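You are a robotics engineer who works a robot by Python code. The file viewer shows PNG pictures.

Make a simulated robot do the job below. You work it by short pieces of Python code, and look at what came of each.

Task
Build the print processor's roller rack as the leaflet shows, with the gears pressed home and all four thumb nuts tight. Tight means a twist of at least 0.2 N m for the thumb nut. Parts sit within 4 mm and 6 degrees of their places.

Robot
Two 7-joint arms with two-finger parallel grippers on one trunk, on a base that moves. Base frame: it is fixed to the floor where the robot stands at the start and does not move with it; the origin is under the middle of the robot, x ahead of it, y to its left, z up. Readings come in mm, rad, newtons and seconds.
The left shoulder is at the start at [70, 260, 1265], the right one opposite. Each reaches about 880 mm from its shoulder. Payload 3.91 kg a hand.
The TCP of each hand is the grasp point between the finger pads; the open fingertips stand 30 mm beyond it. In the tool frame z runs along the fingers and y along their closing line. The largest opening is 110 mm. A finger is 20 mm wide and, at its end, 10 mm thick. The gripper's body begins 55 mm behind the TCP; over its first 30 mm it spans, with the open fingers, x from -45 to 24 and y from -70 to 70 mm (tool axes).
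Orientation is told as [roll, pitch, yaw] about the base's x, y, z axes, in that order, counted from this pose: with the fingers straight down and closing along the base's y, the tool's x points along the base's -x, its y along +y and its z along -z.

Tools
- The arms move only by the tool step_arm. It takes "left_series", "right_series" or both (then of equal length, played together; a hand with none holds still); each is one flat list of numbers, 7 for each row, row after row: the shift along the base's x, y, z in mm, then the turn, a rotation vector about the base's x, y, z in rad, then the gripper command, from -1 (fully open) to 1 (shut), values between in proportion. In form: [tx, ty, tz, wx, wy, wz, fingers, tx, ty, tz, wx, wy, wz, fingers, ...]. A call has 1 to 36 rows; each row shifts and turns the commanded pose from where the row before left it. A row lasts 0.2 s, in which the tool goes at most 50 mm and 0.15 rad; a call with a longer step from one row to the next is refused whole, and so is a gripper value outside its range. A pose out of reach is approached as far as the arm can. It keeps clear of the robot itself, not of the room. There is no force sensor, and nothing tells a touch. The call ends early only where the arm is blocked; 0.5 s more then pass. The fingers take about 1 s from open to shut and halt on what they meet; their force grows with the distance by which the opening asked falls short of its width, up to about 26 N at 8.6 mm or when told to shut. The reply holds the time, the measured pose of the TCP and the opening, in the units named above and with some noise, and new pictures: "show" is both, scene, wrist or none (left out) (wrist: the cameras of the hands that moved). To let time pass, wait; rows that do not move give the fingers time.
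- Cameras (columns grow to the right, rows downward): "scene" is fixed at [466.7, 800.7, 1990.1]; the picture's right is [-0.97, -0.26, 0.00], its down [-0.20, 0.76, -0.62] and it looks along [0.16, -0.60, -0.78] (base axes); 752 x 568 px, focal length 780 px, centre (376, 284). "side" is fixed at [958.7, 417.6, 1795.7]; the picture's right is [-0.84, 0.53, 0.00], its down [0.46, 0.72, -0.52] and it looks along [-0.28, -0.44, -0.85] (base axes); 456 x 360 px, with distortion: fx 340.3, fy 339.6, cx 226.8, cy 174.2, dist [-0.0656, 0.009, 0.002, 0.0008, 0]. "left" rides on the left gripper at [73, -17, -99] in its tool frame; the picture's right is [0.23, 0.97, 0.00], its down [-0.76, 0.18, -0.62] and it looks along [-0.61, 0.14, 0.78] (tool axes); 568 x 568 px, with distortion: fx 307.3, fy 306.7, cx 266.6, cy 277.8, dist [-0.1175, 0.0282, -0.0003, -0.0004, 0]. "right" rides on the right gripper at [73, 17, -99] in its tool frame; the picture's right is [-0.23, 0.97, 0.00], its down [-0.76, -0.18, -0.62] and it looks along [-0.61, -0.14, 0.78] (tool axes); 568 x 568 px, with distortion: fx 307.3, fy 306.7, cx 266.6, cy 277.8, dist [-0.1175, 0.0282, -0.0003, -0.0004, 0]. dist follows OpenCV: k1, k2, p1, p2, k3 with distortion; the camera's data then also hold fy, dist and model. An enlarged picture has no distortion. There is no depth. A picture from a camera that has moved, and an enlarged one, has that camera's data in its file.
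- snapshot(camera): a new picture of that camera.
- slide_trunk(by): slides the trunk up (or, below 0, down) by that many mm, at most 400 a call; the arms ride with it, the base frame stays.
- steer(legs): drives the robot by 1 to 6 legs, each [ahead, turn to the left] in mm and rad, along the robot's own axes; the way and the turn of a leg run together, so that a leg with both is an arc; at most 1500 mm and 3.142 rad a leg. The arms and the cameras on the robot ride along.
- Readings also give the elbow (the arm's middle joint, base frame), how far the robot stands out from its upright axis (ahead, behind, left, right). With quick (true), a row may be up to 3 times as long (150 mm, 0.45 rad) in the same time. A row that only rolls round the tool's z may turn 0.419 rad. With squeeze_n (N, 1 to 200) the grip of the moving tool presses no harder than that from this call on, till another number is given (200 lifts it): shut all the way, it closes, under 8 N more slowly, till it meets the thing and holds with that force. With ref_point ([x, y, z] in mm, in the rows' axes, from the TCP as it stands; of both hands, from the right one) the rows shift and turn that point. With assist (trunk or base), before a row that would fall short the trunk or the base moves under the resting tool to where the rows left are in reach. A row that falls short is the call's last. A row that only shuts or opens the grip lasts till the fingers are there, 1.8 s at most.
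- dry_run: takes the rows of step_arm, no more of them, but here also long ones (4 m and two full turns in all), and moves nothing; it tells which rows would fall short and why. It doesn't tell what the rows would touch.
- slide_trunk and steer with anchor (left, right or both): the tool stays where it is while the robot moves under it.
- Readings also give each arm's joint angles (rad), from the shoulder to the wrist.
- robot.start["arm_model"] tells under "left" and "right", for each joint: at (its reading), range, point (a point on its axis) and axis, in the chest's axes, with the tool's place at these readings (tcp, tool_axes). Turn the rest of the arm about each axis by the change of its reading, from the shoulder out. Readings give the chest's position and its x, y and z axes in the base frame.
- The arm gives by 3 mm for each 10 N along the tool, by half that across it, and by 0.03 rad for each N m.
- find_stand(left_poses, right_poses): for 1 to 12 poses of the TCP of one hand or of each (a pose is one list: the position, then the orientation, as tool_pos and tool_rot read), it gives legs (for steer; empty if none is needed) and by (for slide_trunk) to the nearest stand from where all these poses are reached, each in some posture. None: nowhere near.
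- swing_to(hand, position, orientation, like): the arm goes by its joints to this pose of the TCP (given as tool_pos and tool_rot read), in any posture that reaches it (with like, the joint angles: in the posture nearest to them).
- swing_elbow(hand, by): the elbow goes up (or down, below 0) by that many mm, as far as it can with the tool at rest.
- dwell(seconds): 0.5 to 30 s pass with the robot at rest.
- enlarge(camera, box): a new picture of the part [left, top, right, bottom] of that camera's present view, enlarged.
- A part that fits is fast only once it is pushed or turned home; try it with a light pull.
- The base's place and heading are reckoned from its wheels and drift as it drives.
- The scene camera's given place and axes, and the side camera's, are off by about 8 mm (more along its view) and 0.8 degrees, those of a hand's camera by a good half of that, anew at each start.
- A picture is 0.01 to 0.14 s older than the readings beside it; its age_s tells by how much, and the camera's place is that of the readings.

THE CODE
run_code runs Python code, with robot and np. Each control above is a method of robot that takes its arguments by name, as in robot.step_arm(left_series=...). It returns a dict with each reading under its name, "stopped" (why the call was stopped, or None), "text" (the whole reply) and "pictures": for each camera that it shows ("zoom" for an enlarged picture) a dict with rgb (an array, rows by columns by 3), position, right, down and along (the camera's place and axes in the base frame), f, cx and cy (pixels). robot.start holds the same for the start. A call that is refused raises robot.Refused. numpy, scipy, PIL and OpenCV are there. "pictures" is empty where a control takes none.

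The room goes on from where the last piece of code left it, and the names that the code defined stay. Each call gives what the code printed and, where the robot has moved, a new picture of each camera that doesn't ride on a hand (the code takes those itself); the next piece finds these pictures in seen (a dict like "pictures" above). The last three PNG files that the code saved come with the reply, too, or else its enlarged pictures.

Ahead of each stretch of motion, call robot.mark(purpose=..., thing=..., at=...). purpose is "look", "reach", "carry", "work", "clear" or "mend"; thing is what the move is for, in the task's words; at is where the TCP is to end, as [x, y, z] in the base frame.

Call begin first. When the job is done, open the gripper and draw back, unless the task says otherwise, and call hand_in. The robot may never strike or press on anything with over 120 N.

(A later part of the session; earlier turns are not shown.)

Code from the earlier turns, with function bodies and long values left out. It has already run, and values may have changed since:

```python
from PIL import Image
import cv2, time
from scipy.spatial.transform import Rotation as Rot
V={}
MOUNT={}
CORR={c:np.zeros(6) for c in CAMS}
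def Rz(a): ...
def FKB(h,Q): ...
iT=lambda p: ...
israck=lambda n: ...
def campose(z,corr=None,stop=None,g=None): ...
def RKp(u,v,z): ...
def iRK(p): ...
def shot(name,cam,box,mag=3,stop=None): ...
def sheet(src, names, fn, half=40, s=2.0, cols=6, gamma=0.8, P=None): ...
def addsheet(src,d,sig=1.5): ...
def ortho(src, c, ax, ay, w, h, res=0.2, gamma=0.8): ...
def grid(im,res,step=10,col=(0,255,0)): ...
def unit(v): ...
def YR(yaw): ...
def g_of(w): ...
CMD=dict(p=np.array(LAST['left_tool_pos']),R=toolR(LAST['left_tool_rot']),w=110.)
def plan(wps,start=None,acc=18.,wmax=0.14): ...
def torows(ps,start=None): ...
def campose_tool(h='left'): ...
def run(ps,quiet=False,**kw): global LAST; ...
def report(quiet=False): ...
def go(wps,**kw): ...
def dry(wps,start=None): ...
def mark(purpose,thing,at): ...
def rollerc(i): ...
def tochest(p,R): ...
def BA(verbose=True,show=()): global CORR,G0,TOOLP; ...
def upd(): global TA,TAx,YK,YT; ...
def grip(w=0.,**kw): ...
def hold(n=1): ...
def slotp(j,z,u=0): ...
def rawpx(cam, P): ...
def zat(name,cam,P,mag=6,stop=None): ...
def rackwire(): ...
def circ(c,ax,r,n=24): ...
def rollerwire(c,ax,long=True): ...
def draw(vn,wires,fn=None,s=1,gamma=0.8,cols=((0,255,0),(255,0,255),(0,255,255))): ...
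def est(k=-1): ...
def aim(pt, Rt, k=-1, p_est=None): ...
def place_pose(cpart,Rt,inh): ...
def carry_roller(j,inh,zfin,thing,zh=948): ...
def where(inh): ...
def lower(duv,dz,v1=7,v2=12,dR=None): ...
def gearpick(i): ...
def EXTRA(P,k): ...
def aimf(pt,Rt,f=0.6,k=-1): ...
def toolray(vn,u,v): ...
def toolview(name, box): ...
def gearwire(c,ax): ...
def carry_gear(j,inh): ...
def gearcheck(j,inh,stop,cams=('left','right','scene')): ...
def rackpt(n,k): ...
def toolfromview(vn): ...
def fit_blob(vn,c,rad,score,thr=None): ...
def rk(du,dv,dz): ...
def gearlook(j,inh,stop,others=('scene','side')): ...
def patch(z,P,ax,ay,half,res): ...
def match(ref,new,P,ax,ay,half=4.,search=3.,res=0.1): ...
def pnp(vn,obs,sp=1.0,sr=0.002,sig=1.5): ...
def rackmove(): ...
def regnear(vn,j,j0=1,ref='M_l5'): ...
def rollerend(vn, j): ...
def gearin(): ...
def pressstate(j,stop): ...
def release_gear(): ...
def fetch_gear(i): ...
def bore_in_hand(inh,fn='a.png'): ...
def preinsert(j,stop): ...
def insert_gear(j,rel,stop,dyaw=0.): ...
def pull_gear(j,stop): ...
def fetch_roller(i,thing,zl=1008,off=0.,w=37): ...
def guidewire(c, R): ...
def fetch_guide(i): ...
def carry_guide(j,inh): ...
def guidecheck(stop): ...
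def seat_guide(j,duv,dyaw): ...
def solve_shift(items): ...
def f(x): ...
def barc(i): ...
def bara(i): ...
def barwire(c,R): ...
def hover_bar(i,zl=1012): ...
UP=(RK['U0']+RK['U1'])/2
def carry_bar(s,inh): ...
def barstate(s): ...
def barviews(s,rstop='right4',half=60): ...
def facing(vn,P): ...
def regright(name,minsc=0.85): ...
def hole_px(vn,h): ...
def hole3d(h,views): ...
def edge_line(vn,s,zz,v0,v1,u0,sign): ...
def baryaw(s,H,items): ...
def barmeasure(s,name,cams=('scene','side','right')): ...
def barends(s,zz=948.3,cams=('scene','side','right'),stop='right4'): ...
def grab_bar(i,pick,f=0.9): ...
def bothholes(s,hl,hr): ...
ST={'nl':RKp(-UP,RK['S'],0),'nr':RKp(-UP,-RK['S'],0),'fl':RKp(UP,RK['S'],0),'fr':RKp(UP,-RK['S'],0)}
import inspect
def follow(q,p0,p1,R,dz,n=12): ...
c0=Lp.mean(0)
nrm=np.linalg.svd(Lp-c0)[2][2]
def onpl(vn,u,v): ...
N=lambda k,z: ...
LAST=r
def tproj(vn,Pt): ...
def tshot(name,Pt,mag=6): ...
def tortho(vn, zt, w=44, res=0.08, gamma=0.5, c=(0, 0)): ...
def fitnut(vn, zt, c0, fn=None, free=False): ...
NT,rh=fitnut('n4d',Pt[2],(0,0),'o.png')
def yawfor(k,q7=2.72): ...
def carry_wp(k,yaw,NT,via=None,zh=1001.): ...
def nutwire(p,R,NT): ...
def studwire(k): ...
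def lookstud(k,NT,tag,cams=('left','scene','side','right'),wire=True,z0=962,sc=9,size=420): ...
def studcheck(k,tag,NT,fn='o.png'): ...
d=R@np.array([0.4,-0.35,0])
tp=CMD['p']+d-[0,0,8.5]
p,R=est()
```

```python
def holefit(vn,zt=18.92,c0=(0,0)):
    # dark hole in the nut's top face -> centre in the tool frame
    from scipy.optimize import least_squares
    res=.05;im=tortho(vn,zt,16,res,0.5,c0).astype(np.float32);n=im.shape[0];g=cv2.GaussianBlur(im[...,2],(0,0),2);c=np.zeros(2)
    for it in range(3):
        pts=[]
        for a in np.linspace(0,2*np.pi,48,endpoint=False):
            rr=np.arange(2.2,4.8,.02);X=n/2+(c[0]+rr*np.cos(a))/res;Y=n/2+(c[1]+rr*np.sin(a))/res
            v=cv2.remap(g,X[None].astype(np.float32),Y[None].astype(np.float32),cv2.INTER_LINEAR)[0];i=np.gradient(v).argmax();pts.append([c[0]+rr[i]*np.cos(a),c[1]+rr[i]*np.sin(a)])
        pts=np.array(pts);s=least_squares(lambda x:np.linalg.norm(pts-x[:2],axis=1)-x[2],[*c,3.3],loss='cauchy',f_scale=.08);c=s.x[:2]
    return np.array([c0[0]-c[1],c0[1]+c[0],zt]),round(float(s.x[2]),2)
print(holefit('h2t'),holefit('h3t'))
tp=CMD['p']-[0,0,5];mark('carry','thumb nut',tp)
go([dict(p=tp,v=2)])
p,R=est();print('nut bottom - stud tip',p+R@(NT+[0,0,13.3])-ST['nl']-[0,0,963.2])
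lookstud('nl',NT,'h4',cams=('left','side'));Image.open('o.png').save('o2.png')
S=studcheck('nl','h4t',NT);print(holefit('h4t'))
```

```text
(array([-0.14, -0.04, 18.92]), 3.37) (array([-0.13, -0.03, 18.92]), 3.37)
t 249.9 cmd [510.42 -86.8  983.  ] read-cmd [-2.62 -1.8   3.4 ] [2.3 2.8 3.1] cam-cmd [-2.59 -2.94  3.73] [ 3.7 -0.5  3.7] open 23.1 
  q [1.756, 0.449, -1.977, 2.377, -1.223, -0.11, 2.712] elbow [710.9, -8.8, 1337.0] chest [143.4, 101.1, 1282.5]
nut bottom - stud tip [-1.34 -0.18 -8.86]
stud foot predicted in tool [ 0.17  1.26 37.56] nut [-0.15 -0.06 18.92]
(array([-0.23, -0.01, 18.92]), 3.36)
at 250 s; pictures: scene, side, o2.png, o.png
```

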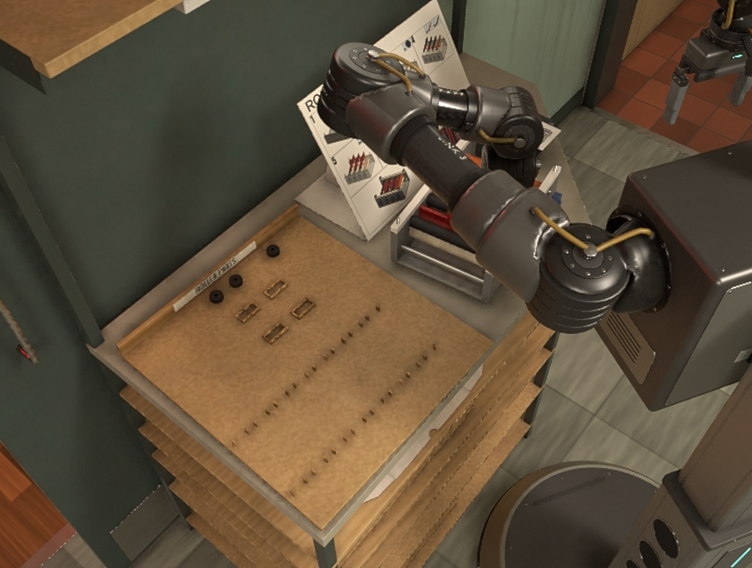

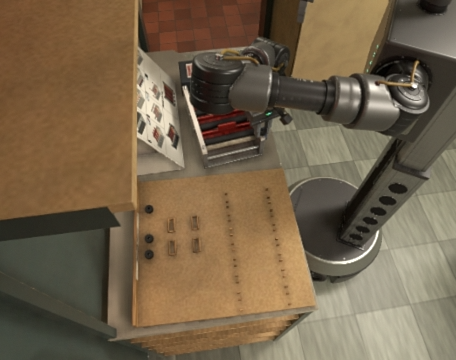

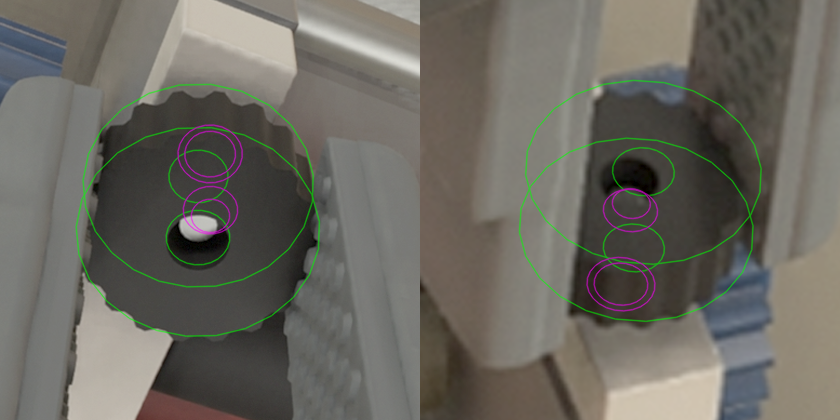

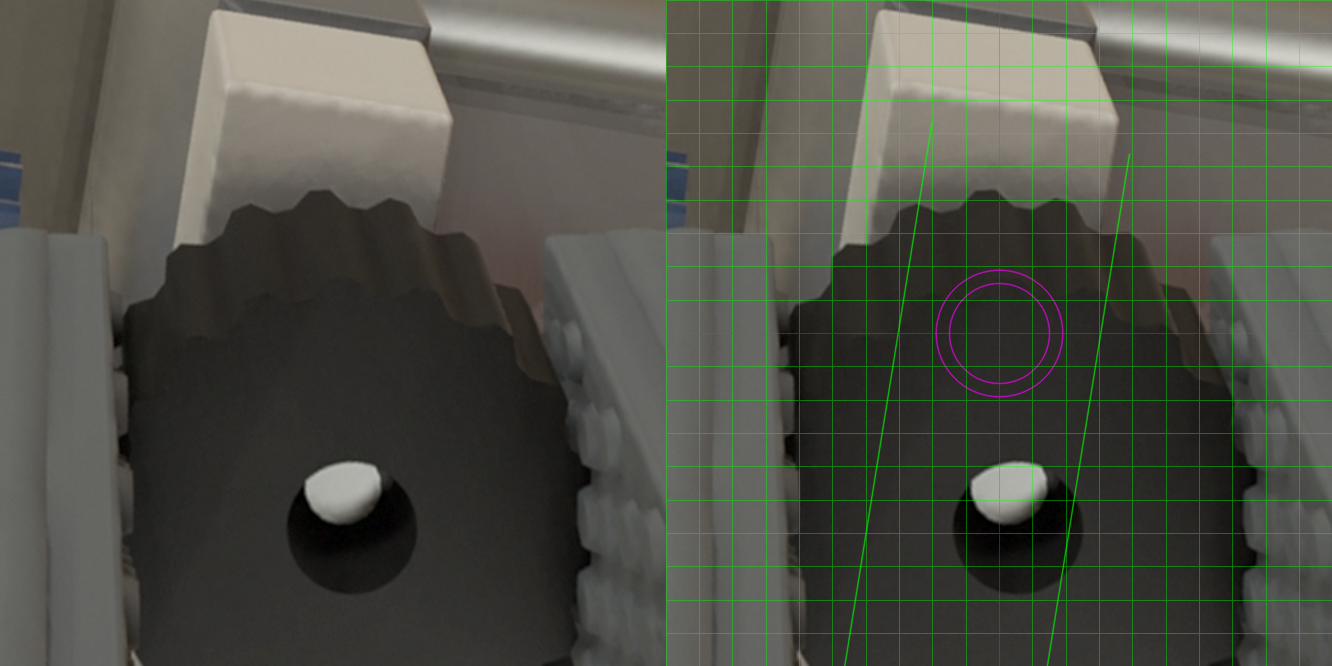

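```python
def rollrows(ang,dp=(0,0,0),w=None,step=0.41,ease=True):
    n=int(np.ceil(abs(ang)/step+(1 if ease else 0)));f=np.ones(n)
    if ease and n>3: f[0]=f[-1]=.5
    f=np.cumsum(f)/f.sum()
    return [dict(p=CMD['p']+t*np.array(dp,float),R=Rz(ang*t)@CMD['R'],w=CMD['w'] if w is None else w) for t in f]
print(LAST['left joints allow a turn about the tool\'s z of'])
ps=rollrows(-5.5,(0,0,-0.8));print(len(ps))
try: print(robot.dry_run(left_series=torows(ps))['text'])
except robot.Refused as e: print('ref',e)
mark('work','thumb nut',ps[-1]['p'])
try: run(ps)
except robot.Refused as e:
    print('refused',e);ps=rollrows(-5.5);run(ps)
p,R=est();print('nut bottom - stud tip',p+R@(NT+[0,0,13.3])-ST['nl']-[0,0,963.2])
lookstud('nl',NT,'h5',cams=('left','side'));Image.open('o.png').save('o2.png')
S=studcheck('nl','h5t',NT);print(holefit('h5t'))
```

```text
[5.585, -0.175]
15
every row is in reach
t 253.3 cmd [510.42 -86.8  982.2 ] read-cmd [-0.92 -2.8   3.4 ] [3.6 0.3 1.9] cam-cmd [-1.76 -2.58  4.27] [3.7 1.  2.4] open 23.1 
  q [1.731, 0.456, -1.948, 2.375, -1.253, -0.112, -2.791] elbow [715.9, -4.9, 1327.4] chest [142.9, 101.1, 1282.6]
nut bottom - stud tip [ 0.06 -0.49 -9.39]
stud foot predicted in tool [ 0.26  0.19 37.04] nut [-0.15 -0.06 18.92]
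(array([-0.19, -0.01, 18.92]), 3.37)
at 253 s; pictures: scene, side, o2.png, o.png
```

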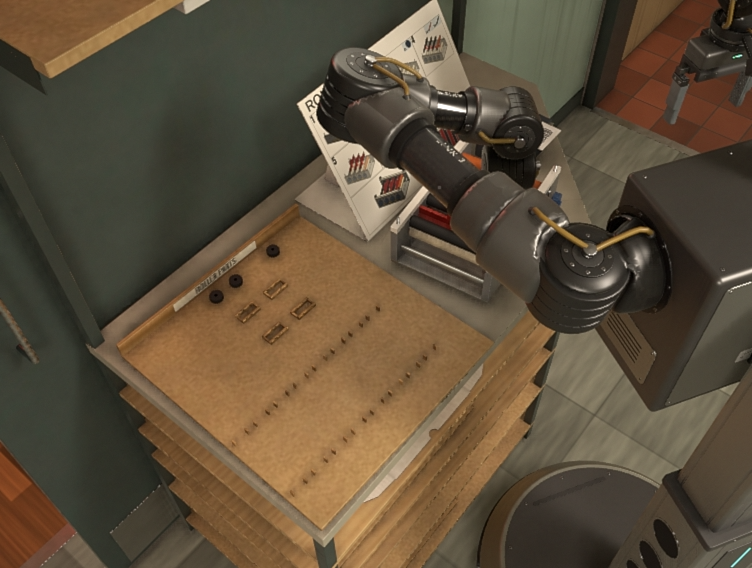

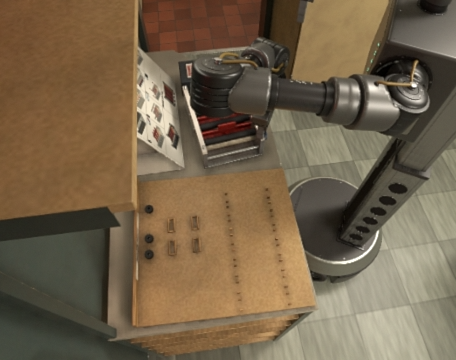

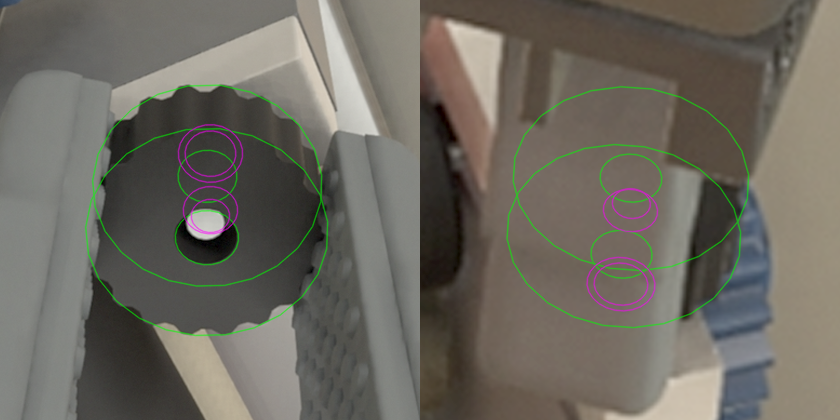

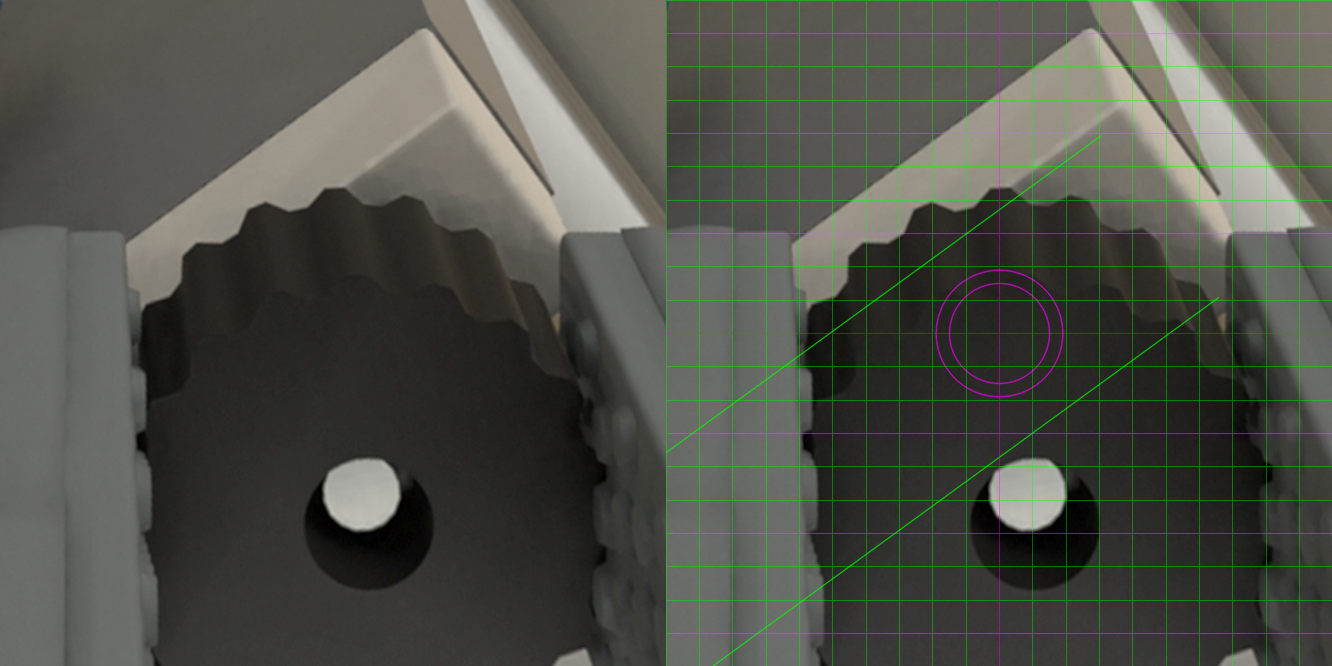

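```python
from scipy.optimize import least_squares
def tipfit(vn,nt):
    # bright flat tip of the stud; returns its depth below the nut's top (mm), assuming it is on the nut's axis
    res=.04;im=tortho(vn,nt[2],14,res,1.,nt[:2]).astype(np.float32);n=im.shape[0];g=cv2.GaussianBlur(im.mean(2),(0,0),1.5)
    th=(np.percentile(g,99)+np.percentile(g,40))/2;m=(g>th).astype(np.uint8);k,lab,st,ce=cv2.connectedComponentsWithStats(m)
    i=1+st[1:,4].argmax();cs=max(cv2.findContours((lab==i).astype(np.uint8),cv2.RETR_EXTERNAL,cv2.CHAIN_APPROX_NONE)[0],key=len)[:,0].astype(float)
    pts=(cs-n/2)*res;c=pts.mean(0)
    s=least_squares(lambda x:np.linalg.norm(pts-x[:2],axis=1)-x[2],[*c,2.],loss='cauchy',f_scale=.05).x
    dx=-s[1];dy=s[0];t=dx/(73-nt[0]-dx)*(99+nt[2])
    return round(float(t),2),round(float(dy+dx*17/73),2),round(float(s[2]),2)
for vn in('h4t','h5t'): print(tipfit(vn,holefit(vn)[0]))
def nutfit(vn,z0=19.,c0=(0,0),fn=None):
    # ridge outline of the nut's top face (far half + sides) gives scale -> height in the tool frame
    nt,rh=holefit(vn,z0,c0);return nt,rh
def unwind(dp,ang=5.6,w=33):
    k=dict(CMD);k['w']=w
    return [k]+rollrows(ang,dp,w=w)
ps=unwind((0,0,1.3),5.55);mark('work','thumb nut',ps[-1]['p']);run(ps)
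p,R=est();S=studcheck('nl','h6t',NT);nt,rh=holefit('h6t');print(p,nt,rh,tipfit('h6t',nt))
```

```text
(3.52, -0.36, 1.52)
(2.76, 0.02, 1.93)
t 257.1 cmd [510.42 -86.8  983.5 ] read-cmd [-0.52 -2.7   2.6 ] [-0.1 -2.   3.1] cam-cmd [-2.24 -2.92  1.8 ] [ 1.8 -2.8  2.5] open 33.4 
  q [1.799, 0.426, -2.037, 2.377, -1.166, -0.113, 2.765] elbow [702.8, -13.3, 1349.5] chest [144.4, 100.9, 1279.7]
stud foot predicted in tool [ 0.54 -0.12 36.7 ] nut [-0.15 -0.06 18.92]
[509.04 -89.61 985.7 ] [ 0.17  0.24 18.92] 3.39 (2.95, 0.02, 1.95)
at 257 s; pictures: scene, side, o.png
```

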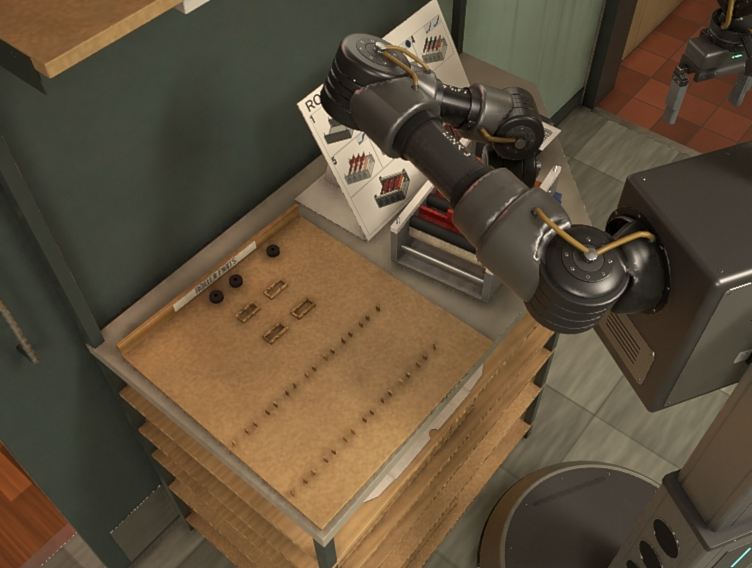

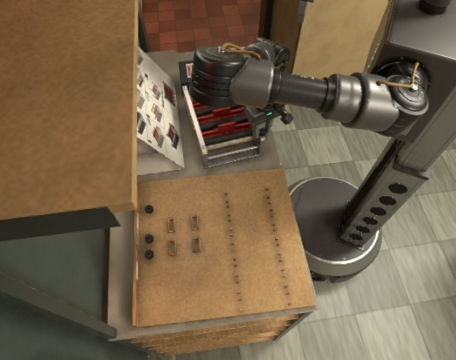

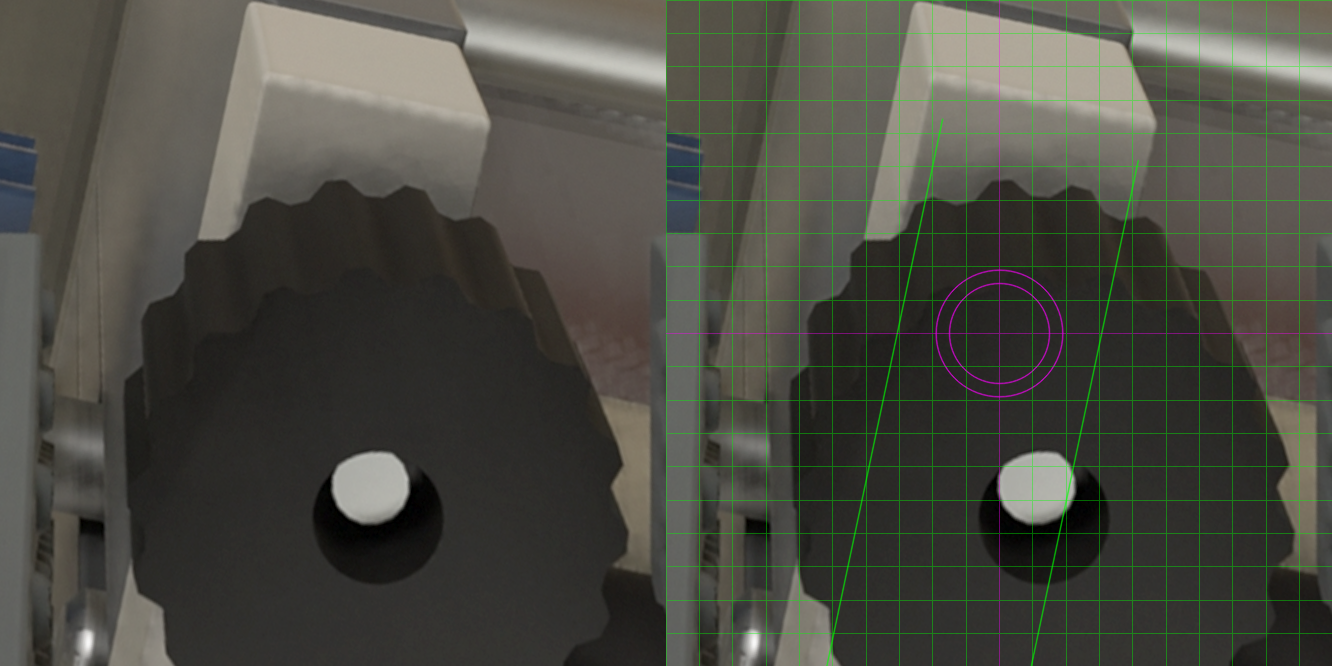

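```python
def stroke(ang=5.55,dz=None):
    k=dict(CMD);k['w']=0.
    return [k]+rollrows(-ang,(0,0,-ang/(2*np.pi) if dz is None else dz),w=0.)
def cycle(ang=5.55,back=None,dp=(0,0,0),dz=None):
    c0=dict(CMD);ps=unwind(dp,back or ang);CMD.update(ps[-1]);ps=ps+stroke(ang,dz);CMD.update(c0);return ps
def prog(tag,fn='o.png'):
    p,R=est();tshot(tag,[0,0,19],6);nt,rh=holefit(tag)
    try: tf=tipfit(tag,nt)
    except Exception as e: tf=None
    e=Rot.from_matrix(R@CMD['R'].T).as_rotvec()*1000
    print(tag,'tcp',p.round(1),'dev',(p-CMD['p']).round(1),'rot',e.round(1),'nut',nt.round(2),rh,'tip',tf,'q7',LAST['left_joint angles'][6],'open',LAST['left_opening'])
    im=tortho(tag,18.92,36,.06,.6)
    if fn: Image.fromarray(im).save(fn)
    return im
ps=stroke();mark('work','thumb nut',ps[-1]['p']);run(ps);im=prog('k2')
```

```text
t 261.3 cmd [510.42 -86.8  982.62] read-cmd [-0.62 -1.9   2.18] [ 1.4 -0.2 -0.1] cam-cmd [-0.92 -3.76  2.45] [ 2.3  0.4 -0.1] open 23.3 
  q [1.731, 0.454, -1.946, 2.377, -1.257, -0.113, -2.789] elbow [712.7, -9.3, 1325.5] chest [145.3, 100.2, 1280.0]
k2 tcp [509.7 -89.6 984.9] dev [-0.8 -2.8  2.3] rot [ 1.9  0.1 -0.1] nut [-0.16  0.17 18.92] 3.41 tip (1.99, 0.01, 1.96) q7 -2.789 open 23.3
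at 261 s; pictures: scene, side, o.png
```

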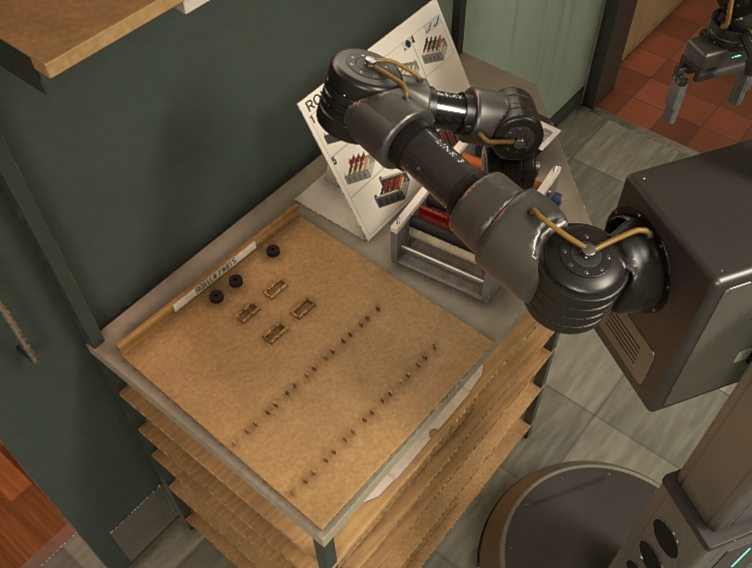

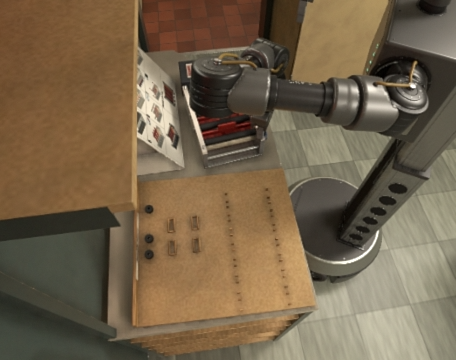

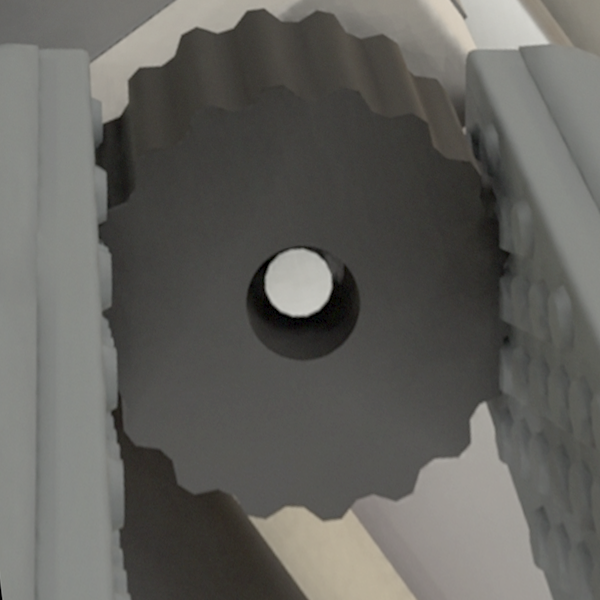

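```python
ims=[]
for i in (3,4):
    ps=cycle(5.55);mark('work','thumb nut',ps[-1]['p']);run(ps,quiet=True);ims.append(prog('k%d'%i))
Image.fromarray(np.hstack(ims)).save('o.png')
```

```text
k3 tcp [508.8 -90.6 982.5] dev [-1.6 -3.8  0.8] rot [ 0.4 -1.7 -1.5] nut [-0.74  0.28 18.92] 3.42 tip (1.17, 0.02, 1.99) q7 -2.798 open 23.3
k4 tcp [509.2 -89.9 980.7] dev [-1.2 -3.1 -0.1] rot [-2.9 -1.1 -6.5] nut [-0.54  0.28 18.92] 3.43 tip (0.32, 0.02, 2.01) q7 -2.796 open 23.3
at 277 s; pictures: scene, side, o.png
```

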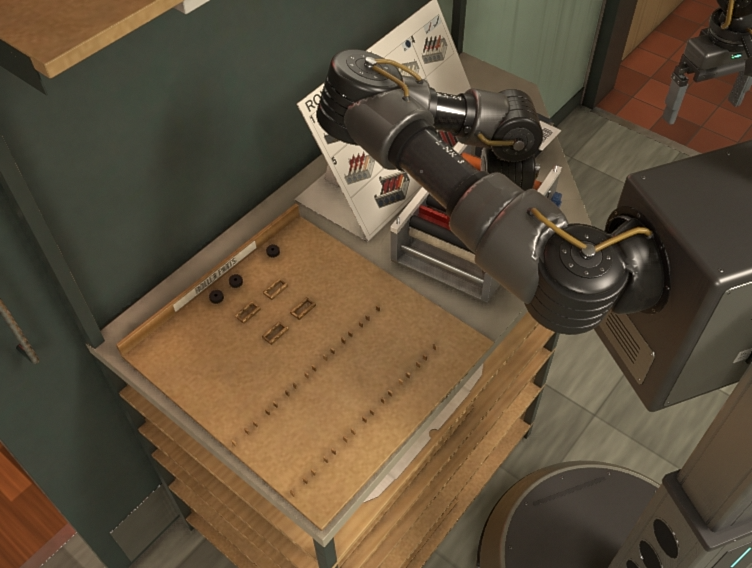

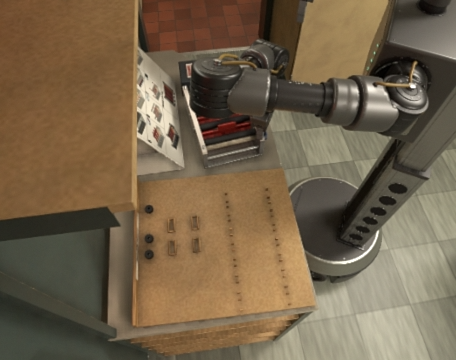

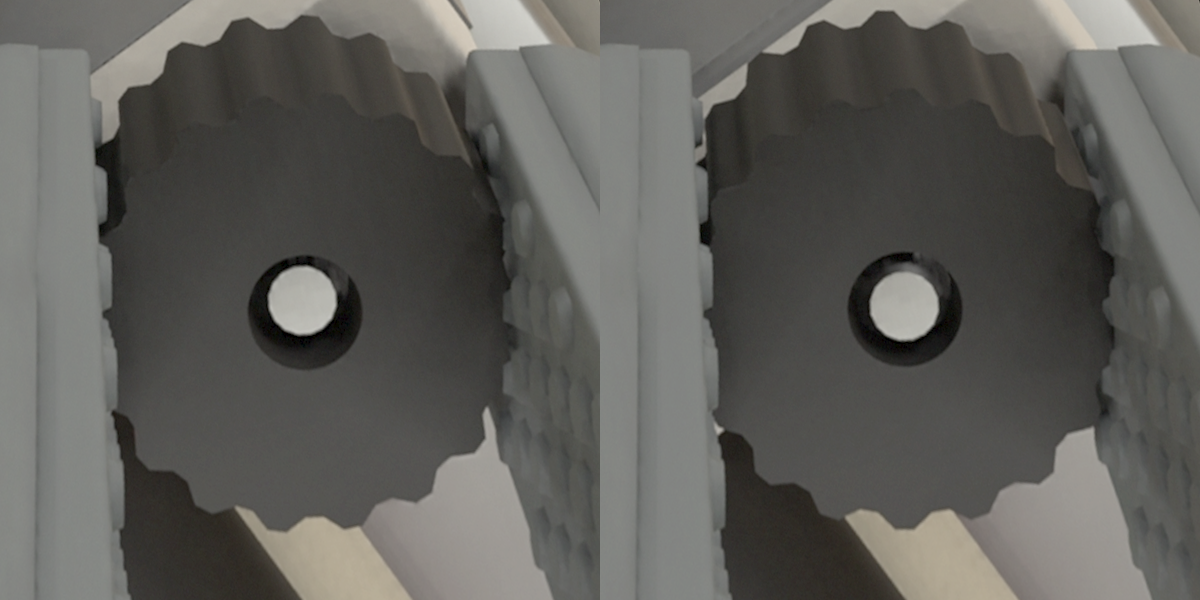

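```python
def phase(vn,nt):
    res=.05;im=tortho(vn,nt[2],32,res,.5,nt[:2]).astype(np.float32);n=im.shape[0];g=im.mean(2)
    a=np.radians(np.arange(90-54,90+54,.5));rr=np.arange(12.0,13.2,.05)
    X=n/2+rr[:,None]*np.cos(a);X=n/2+rr[:,None]*np.cos(a)/res;Y=n/2+rr[:,None]*np.sin(a)/res
    v=cv2.remap(g,X.astype(np.float32),Y.astype(np.float32),cv2.INTER_LINEAR)
    ref=cv2.remap(g,(n/2+11*np.cos(a)/res)[None].astype(np.float32),(n/2+11*np.sin(a)/res)[None].astype(np.float32),cv2.INTER_LINEAR)
    out=cv2.remap(g,(n/2+13.8*np.cos(a)/res)[None].astype(np.float32),(n/2+13.8*np.sin(a)/res)[None].astype(np.float32),cv2.INTER_LINEAR)
    d=out-ref;w=np.clip(np.abs(d)/20,0,1)[0];s=np.clip((v-ref)/np.where(np.abs(d)<3,3,d),0,1).mean(0);s=(s-np.average(s,weights=w+1e-6))*w
    c=-(s*np.exp(1j*20*a)).sum()/len(a);return round(float(np.angle(c)/20),3),round(float(abs(c)),2)
def prog(tag,fn='o.png'):
    p,R=est();tshot(tag,[0,0,19],6);nt,rh=holefit(tag)
    try: tf=tipfit(tag,nt)
    except Exception as e: tf=(None,)
    e=Rot.from_matrix(R@CMD['R'].T).as_rotvec()*1000;ph=phase(tag,nt)
    print(tag,'tcp',p.round(1),'dev',(p-CMD['p']).round(1),'rot',e.round(1),'nut',nt[:2].round(2),rh,'tip',tf,'ph',ph,'q7',LAST['left_joint angles'][6],'open',LAST['left_opening'])
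    im=tortho(tag,18.92,36,.09,.6)
    if fn: Image.fromarray(im).save(fn)
    PG[tag]=dict(p=p,e=e,nt=nt,rh=rh,tip=tf[0],ph=ph,im=im)
    return PG[tag]
PG={}
for t in('h4t','h5t','k2','k3','k4'): print(t,phase(t,holefit(t)[0]))
ps=unwind((0,0,1.8),5.55);k=dict(ps[-1]);k['w']=0.;ps.append(k);mark('work','thumb nut',ps[-1]['p']);run(ps,quiet=True);g=[prog('k5a')]
for j in 'bcd':
    run(rollrows(-1.85,(0,0,-.29)),quiet=True);g.append(prog('k5'+j))
    dph=(g[-1]['ph'][0]-g[-2]['ph'][0]+np.pi/20)%(np.pi/10)-np.pi/20
    if abs(dph)>.03 or g[-1]['e'][2]>10: print('slip?',dph);break
Image.fromarray(np.hstack([x['im'] for x in g])).save('o.png')
```

```text
h4t (-0.037, 0.09)
h5t (-0.047, 0.12)
k2 (-0.119, 0.1)
k3 (0.105, 0.08)
k4 (-0.006, 0.1)
k5a tcp [508.7 -90.7 982.1] dev [-1.7 -3.9 -0.6] rot [-1.9 -2.5 -0.8] nut [0.16 0.15] 3.39 tip (0.35, 0.0, 2.0) ph (-0.037, 0.1) q7 2.759 open 23.3
k5b tcp [507.4 -89.4 982.6] dev [-3.  -2.6  0.2] rot [-3.5 -3.4 -3.6] nut [0.18 0.14] 3.41 tip (0.01, -0.0, 2.01) ph (-0.043, 0.11) q7 0.911 open 23.3
k5c tcp [509.4 -88.3 982.5] dev [-1.1 -1.5  0.4] rot [-0.2  0.2  4.8] nut [0.1  0.14] 3.4 tip (-0.16, -0.02, 1.99) ph (-0.057, 0.11) q7 -0.937 open 23.2
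k5d tcp [509.2 -89.8 982.1] dev [-1.2 -3.   0.3] rot [-0.3 -0.   9.2] nut [-0.25  0.18] 3.4 tip (-0.28, 0.01, 2.0) ph (-0.102, 0.09) q7 -2.789 open 23.2
slip? -0.044999999999999984
at 286 s; pictures: scene, side, o.png
```

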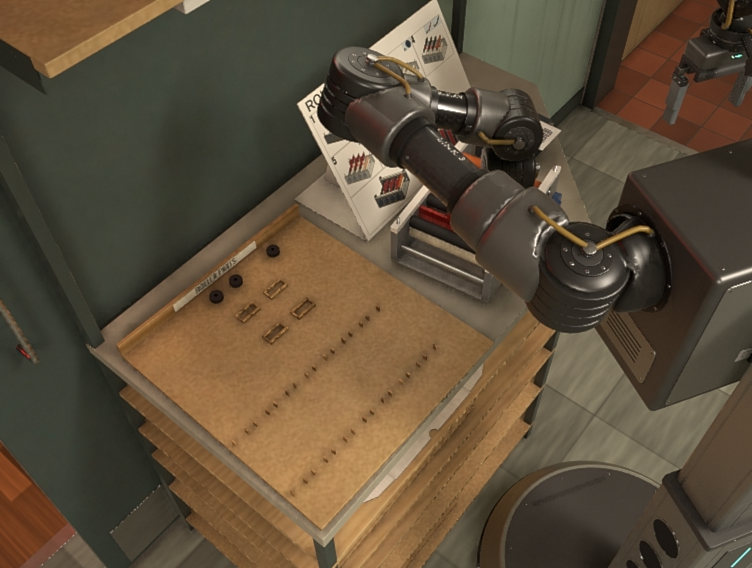

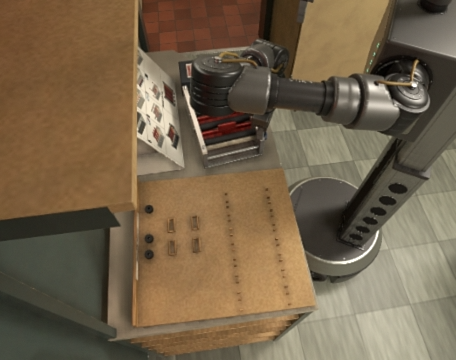

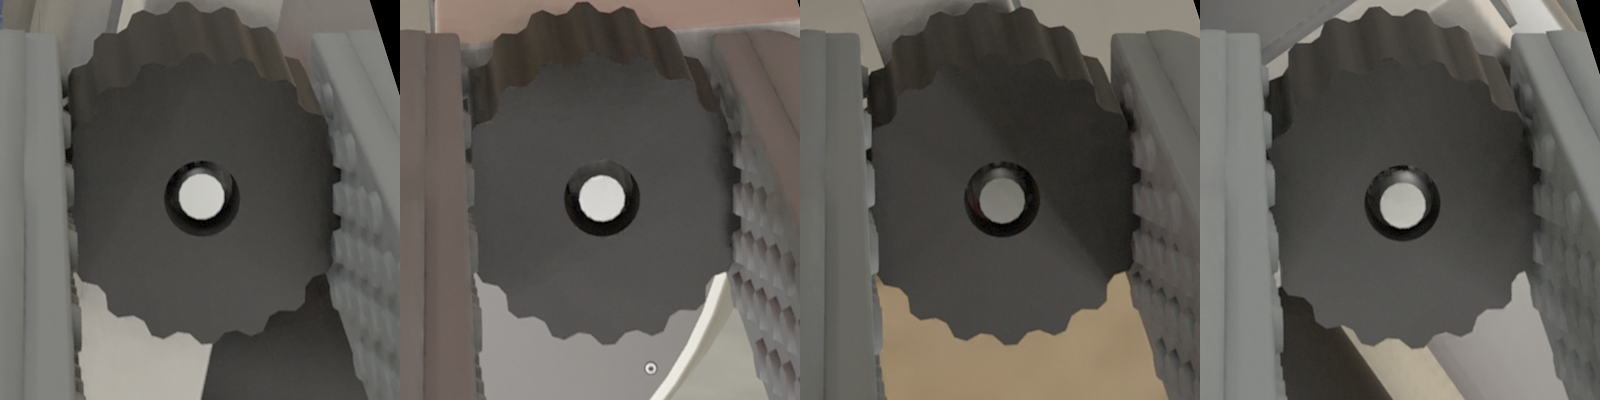

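```python
def wide(tag):
    z=shot(tag,'left',[0,0,568,568],2);z['tool']=est();return z
def handmove(a,b,fn=None):
    # small motion of the hand between two wide views, from the flow of the background; returns (t mm, w mrad) in the tool frame
    A,B=V[a],V[b];ga,gb=[cv2.cvtColor(x['rgb'],cv2.COLOR_RGB2GRAY) for x in(A,B)]
    nrmz=lambda g:np.clip(128+40*(g.astype(np.float32)-cv2.GaussianBlur(g.astype(np.float32),(0,0),12))/(6+np.sqrt(cv2.GaussianBlur((g.astype(np.float32)-cv2.GaussianBlur(g.astype(np.float32),(0,0),12))**2,(0,0),12))),0,255).astype(np.uint8)
    Rm,pm=MOUNT['left'];c=CORR['left'];Rc=Rm@Rot.from_rotvec(c[3:]).as_matrix();oc=pm+Rm@c[:3]
    mask=cv2.erode((ga>0).astype(np.uint8),np.ones((41,41)))
    corners=np.array([[x,y,z_] for x in(-14,14) for y in(-48,48) for z_ in(-55,33)]+[[x,y,-55] for x in(-45,24) for y in(-72,72)],float)
    cv2.fillConvexPoly(mask,cv2.convexHull(np.clip(tproj(a,corners),-3000,5000).astype(np.int32)),0)
    p0=cv2.goodFeaturesToTrack(ga,400,.02,14,mask=mask,blockSize=7);na,nb=nrmz(ga),nrmz(gb)
    p1,st,_=cv2.calcOpticalFlowPyrLK(na,nb,p0,None,winSize=(25,25),maxLevel=3);p0=p0[st[:,0]>0,0];p1=p1[st[:,0]>0,0]
    p,R=A['tool'];D=(Rc@np.c_[(p0[:,0]-A['cx'])/A['f'],(p0[:,1]-A['cy'])/A['f'],np.ones(len(p0))].T).T;o=p+R@oc;Dw=D@R.T
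    def hit(z_): return np.where(Dw[:,2]<-.02,(z_-o[2])/np.minimum(Dw[:,2],-.02),1500)
    s=hit(925);uv=np.array([iRK(x) for x in o+Dw*s[:,None]]);out=(np.abs(uv[:,0])>105)|(np.abs(uv[:,1])>150);s[out]=hit(857)[out]
    tr=np.array([iT(x) for x in o+Dw*s[:,None]]);fl=out&(tr[:,0]<430);s[fl]=hit(0)[fl]
    sl=((c0-o)@nrm)/(Dw@nrm);tl=np.array([iT(x) for x in o+Dw*sl[:,None]]);lf=(sl>0)&(sl<s)&(np.abs(tl[:,1]+30)<215)&(tl[:,2]<1118);s[lf]=sl[lf]
    X=oc+D*np.minimum(s,1500)[:,None]
    f=lambda x:(tproj(b,(X-x[:3])@Rot.from_rotvec(x[3:]/1000).as_matrix())-p1).ravel()
    r=least_squares(f,np.zeros(6),loss='cauchy',f_scale=.3);res=np.linalg.norm(r.fun.reshape(-1,2),axis=1)
    if fn:
        im=A['rgb'].copy()
        for u,v_,e in zip(p0,p1,res): cv2.line(im,tuple(u.astype(int)),tuple((u+(v_-u)*6).astype(int)),(0,255,0) if e<.6 else (255,0,0),2)
        Image.fromarray(im).resize((800,int(800*im.shape[0]/im.shape[1]))).save(fn)
    return r.x[:3].round(2),r.x[3:].round(1),len(p0),round(float(np.median(res)),2)
wide('w1');mark('work','thumb nut',CMD['p']);grip(33);wide('w2');print(handmove('w1','w2','o2.png'));g=prog('k5e')
```

```text
t 286.5 cmd [510.42 -86.8  981.78] read-cmd [-2.62 -3.7  -0.98] [-0.8 -0.6 -5.1] cam-cmd [-3.39 -3.5  -1.31] [ 1.1 -0.3 -5.4] open 33.1 
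  q [1.728, 0.447, -1.972, 2.368, -1.234, -0.134, -2.801] elbow [713.3, -9.5, 1328.8] chest [144.1, 99.1, 1284.9]
(array([ 0.31, -0.29,  1.05]), array([-2. , -2.8, -0.6]), 80, 9.11)
k5e tcp [507.4 -90.4 980.6] dev [-3.  -3.6 -1.1] rot [ 0.1 -0.5 -5.2] nut [-0.77  1.81] 3.41 tip (-0.21, 0.02, 2.01) ph (-0.107, 0.09) q7 -2.801 open 33.1
at 287 s; pictures: scene, side, o2.png, o.png
```

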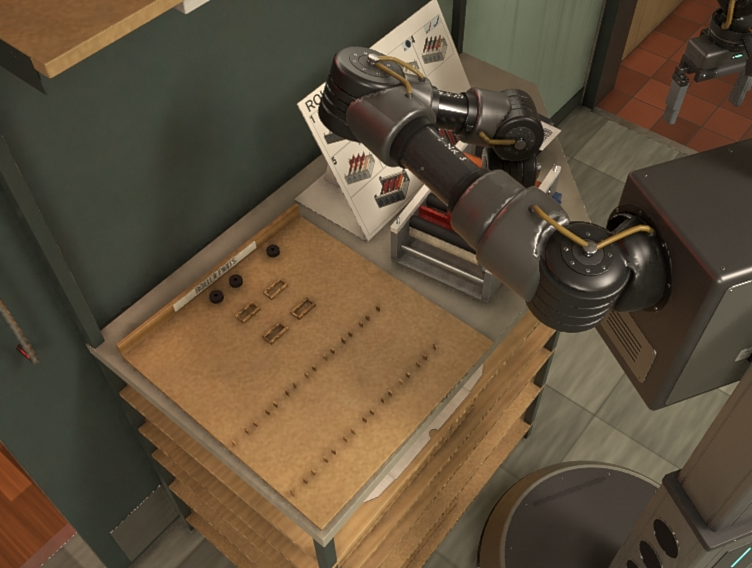

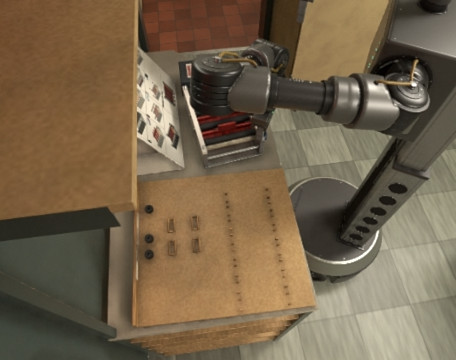

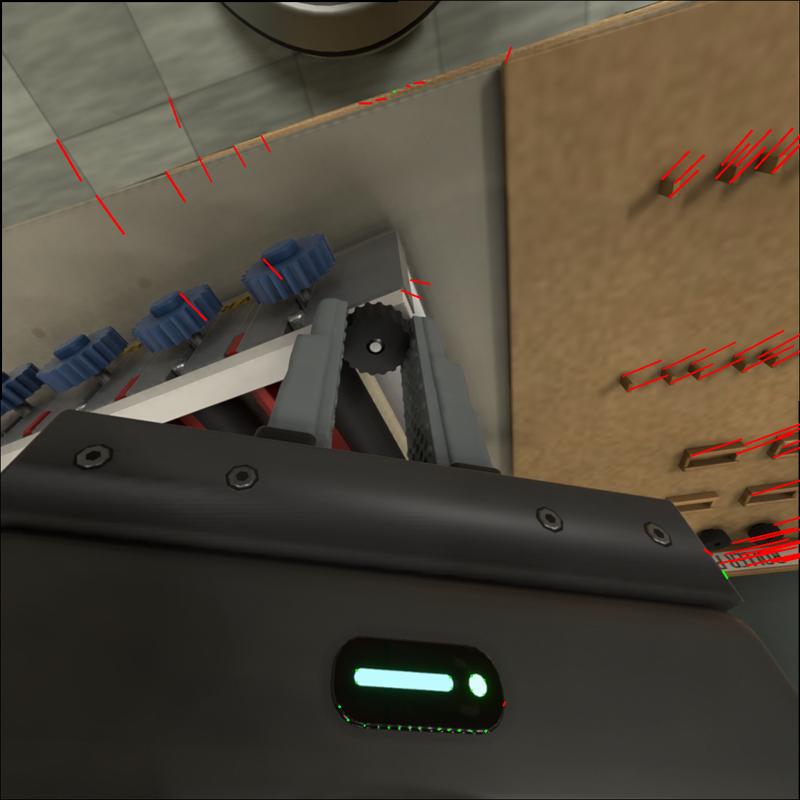

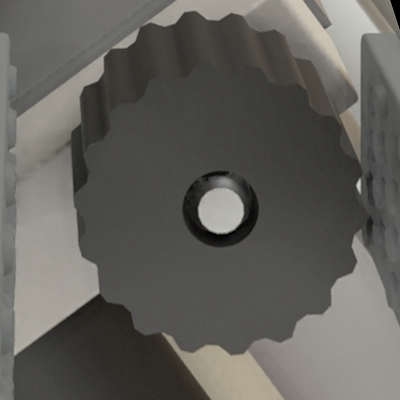

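```python
src=inspect.getsource(handmove).replace("    p0=cv2.goodFeaturesToTrack(ga,400,.02,14","    H_,W_=ga.shape;cv2.fillConvexPoly(mask,(np.array([[0,.49],[1,.63],[1,1],[0,1]])*[W_,H_]).astype(np.int32),0)\n    p0=cv2.goodFeaturesToTrack(ga,400,.01,14")
exec(src);HMSRC=src
print(handmove('w1','w2','o2.png'))
```

```text
(array([ 0.07, -1.6 ,  0.55]), array([ 0.4,  0.1, 17.3]), 139, 0.5)
at 287 s; pictures: o2.png
```

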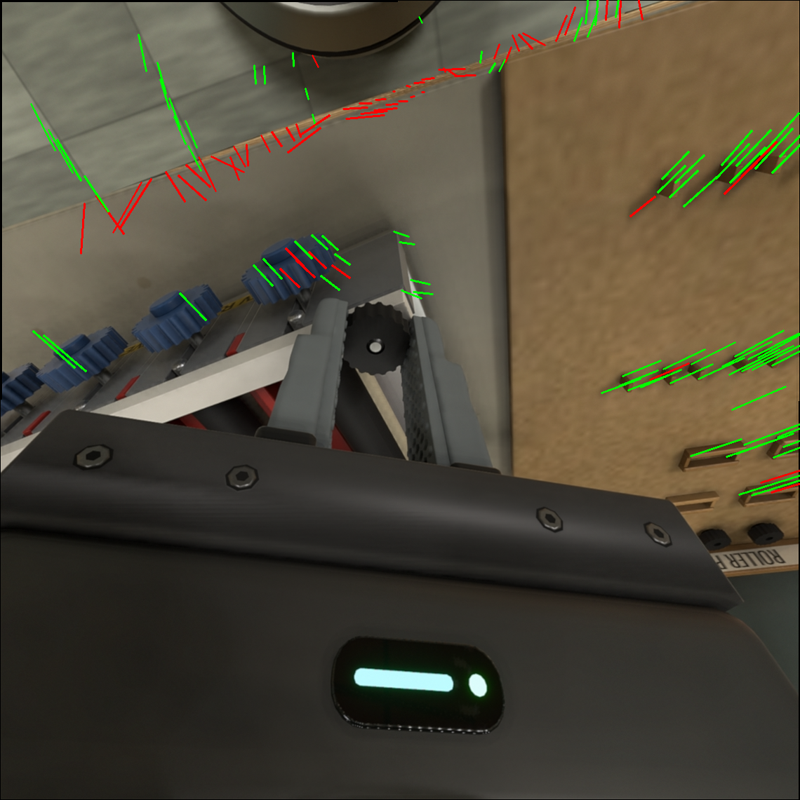

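```python
p,R=est();d=R@np.array([0,1.3,0]);d[2]=1.2
ps=rollrows(1.0,d,w=33);k=dict(ps[-1]);k['w']=0.;ps.append(k);mark('work','thumb nut',ps[-1]['p']);run(ps,quiet=True);g=[prog('k6a')]
run(rollrows(-0.47,ease=False),quiet=True);g.append(prog('k6b'))
Image.fromarray(np.hstack([x['im'] for x in g])).save('o.png')
```

```text
k6a tcp [508.7 -89.7 982.2] dev [-2.7 -3.7 -0.7] rot [ 1.   0.6 -4.7] nut [-0.38  0.05] 3.37 tip (-0.27, -0.01, 1.99) ph (-0.14, 0.11) q7 -1.792 open 24.2
k6b tcp [508.5 -89.3 982.7] dev [-2.9 -3.3 -0.3] rot [ 1.1 -0.5  9.1] nut [-0.26  0.01] 3.37 tip (-0.3, 0.0, 1.99) ph (-0.023, 0.1) q7 -2.244 open 23.3
at 289 s; pictures: scene, side, o.png
```

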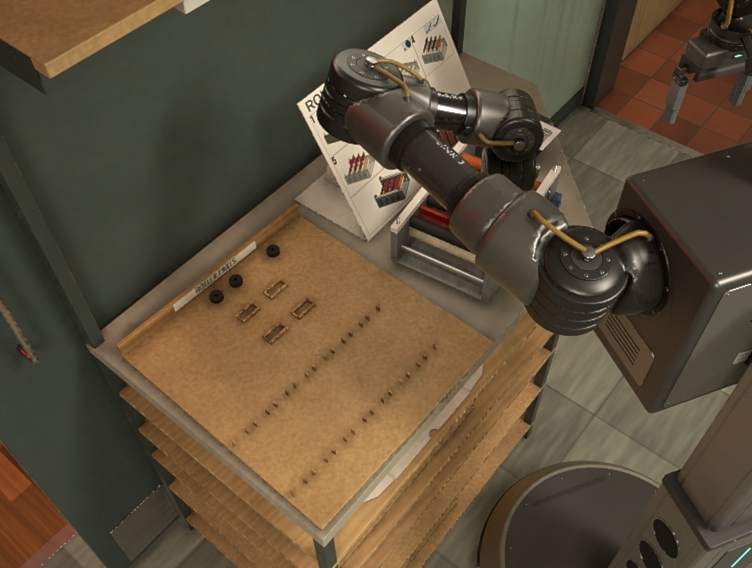

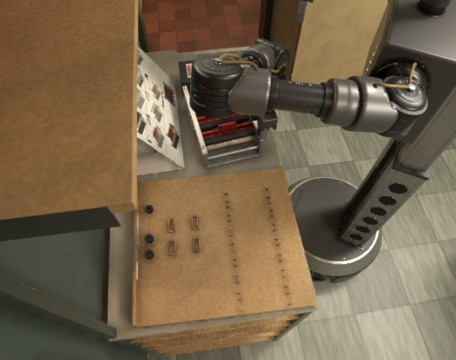

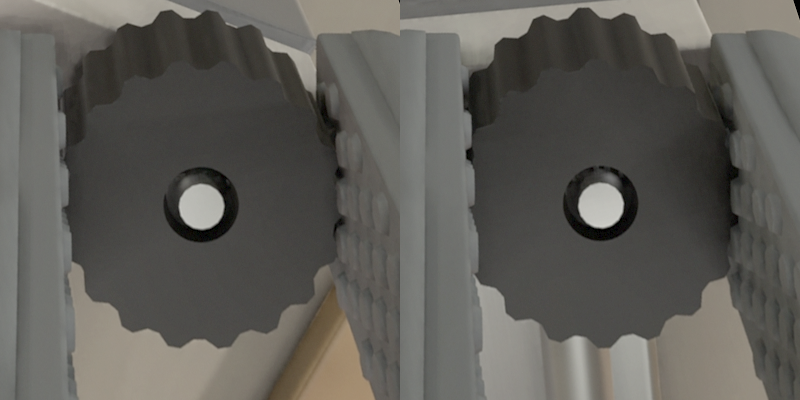

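```python
wide('w3');mark('clear','thumb nut',CMD['p']);grip(36,quiet=True);wide('w4');print(handmove('w3','w4'));g=[PG['k6b'],prog('k6c')]
LAST=robot.dwell(seconds=3);report(True);g.append(prog('k6d'))
Image.fromarray(np.hstack([x['im'] for x in g])).save('o.png')
```

```text
(array([0.24, 0.94, 0.38]), array([-0. ,  0.3, 12. ]), 119, 0.61)
k6c tcp [508.3 -88.6 980.7] dev [-3.2 -2.6 -2.2] rot [-0.2 -0.9 -1.1] nut [-0.64 -0.68] 3.37 tip (-0.32, 0.0, 2.0) ph (-0.032, 0.11) q7 -2.257 open 36.4
k6d tcp [508.3 -88.9 980.7] dev [-3.1 -2.9 -2.3] rot [-1.2 -0.3 -1.1] nut [-0.49 -0.37] 3.38 tip (-0.33, 0.01, 1.99) ph (-0.032, 0.11) q7 -2.257 open 36.4
at 293 s; pictures: scene, side, o.png
```

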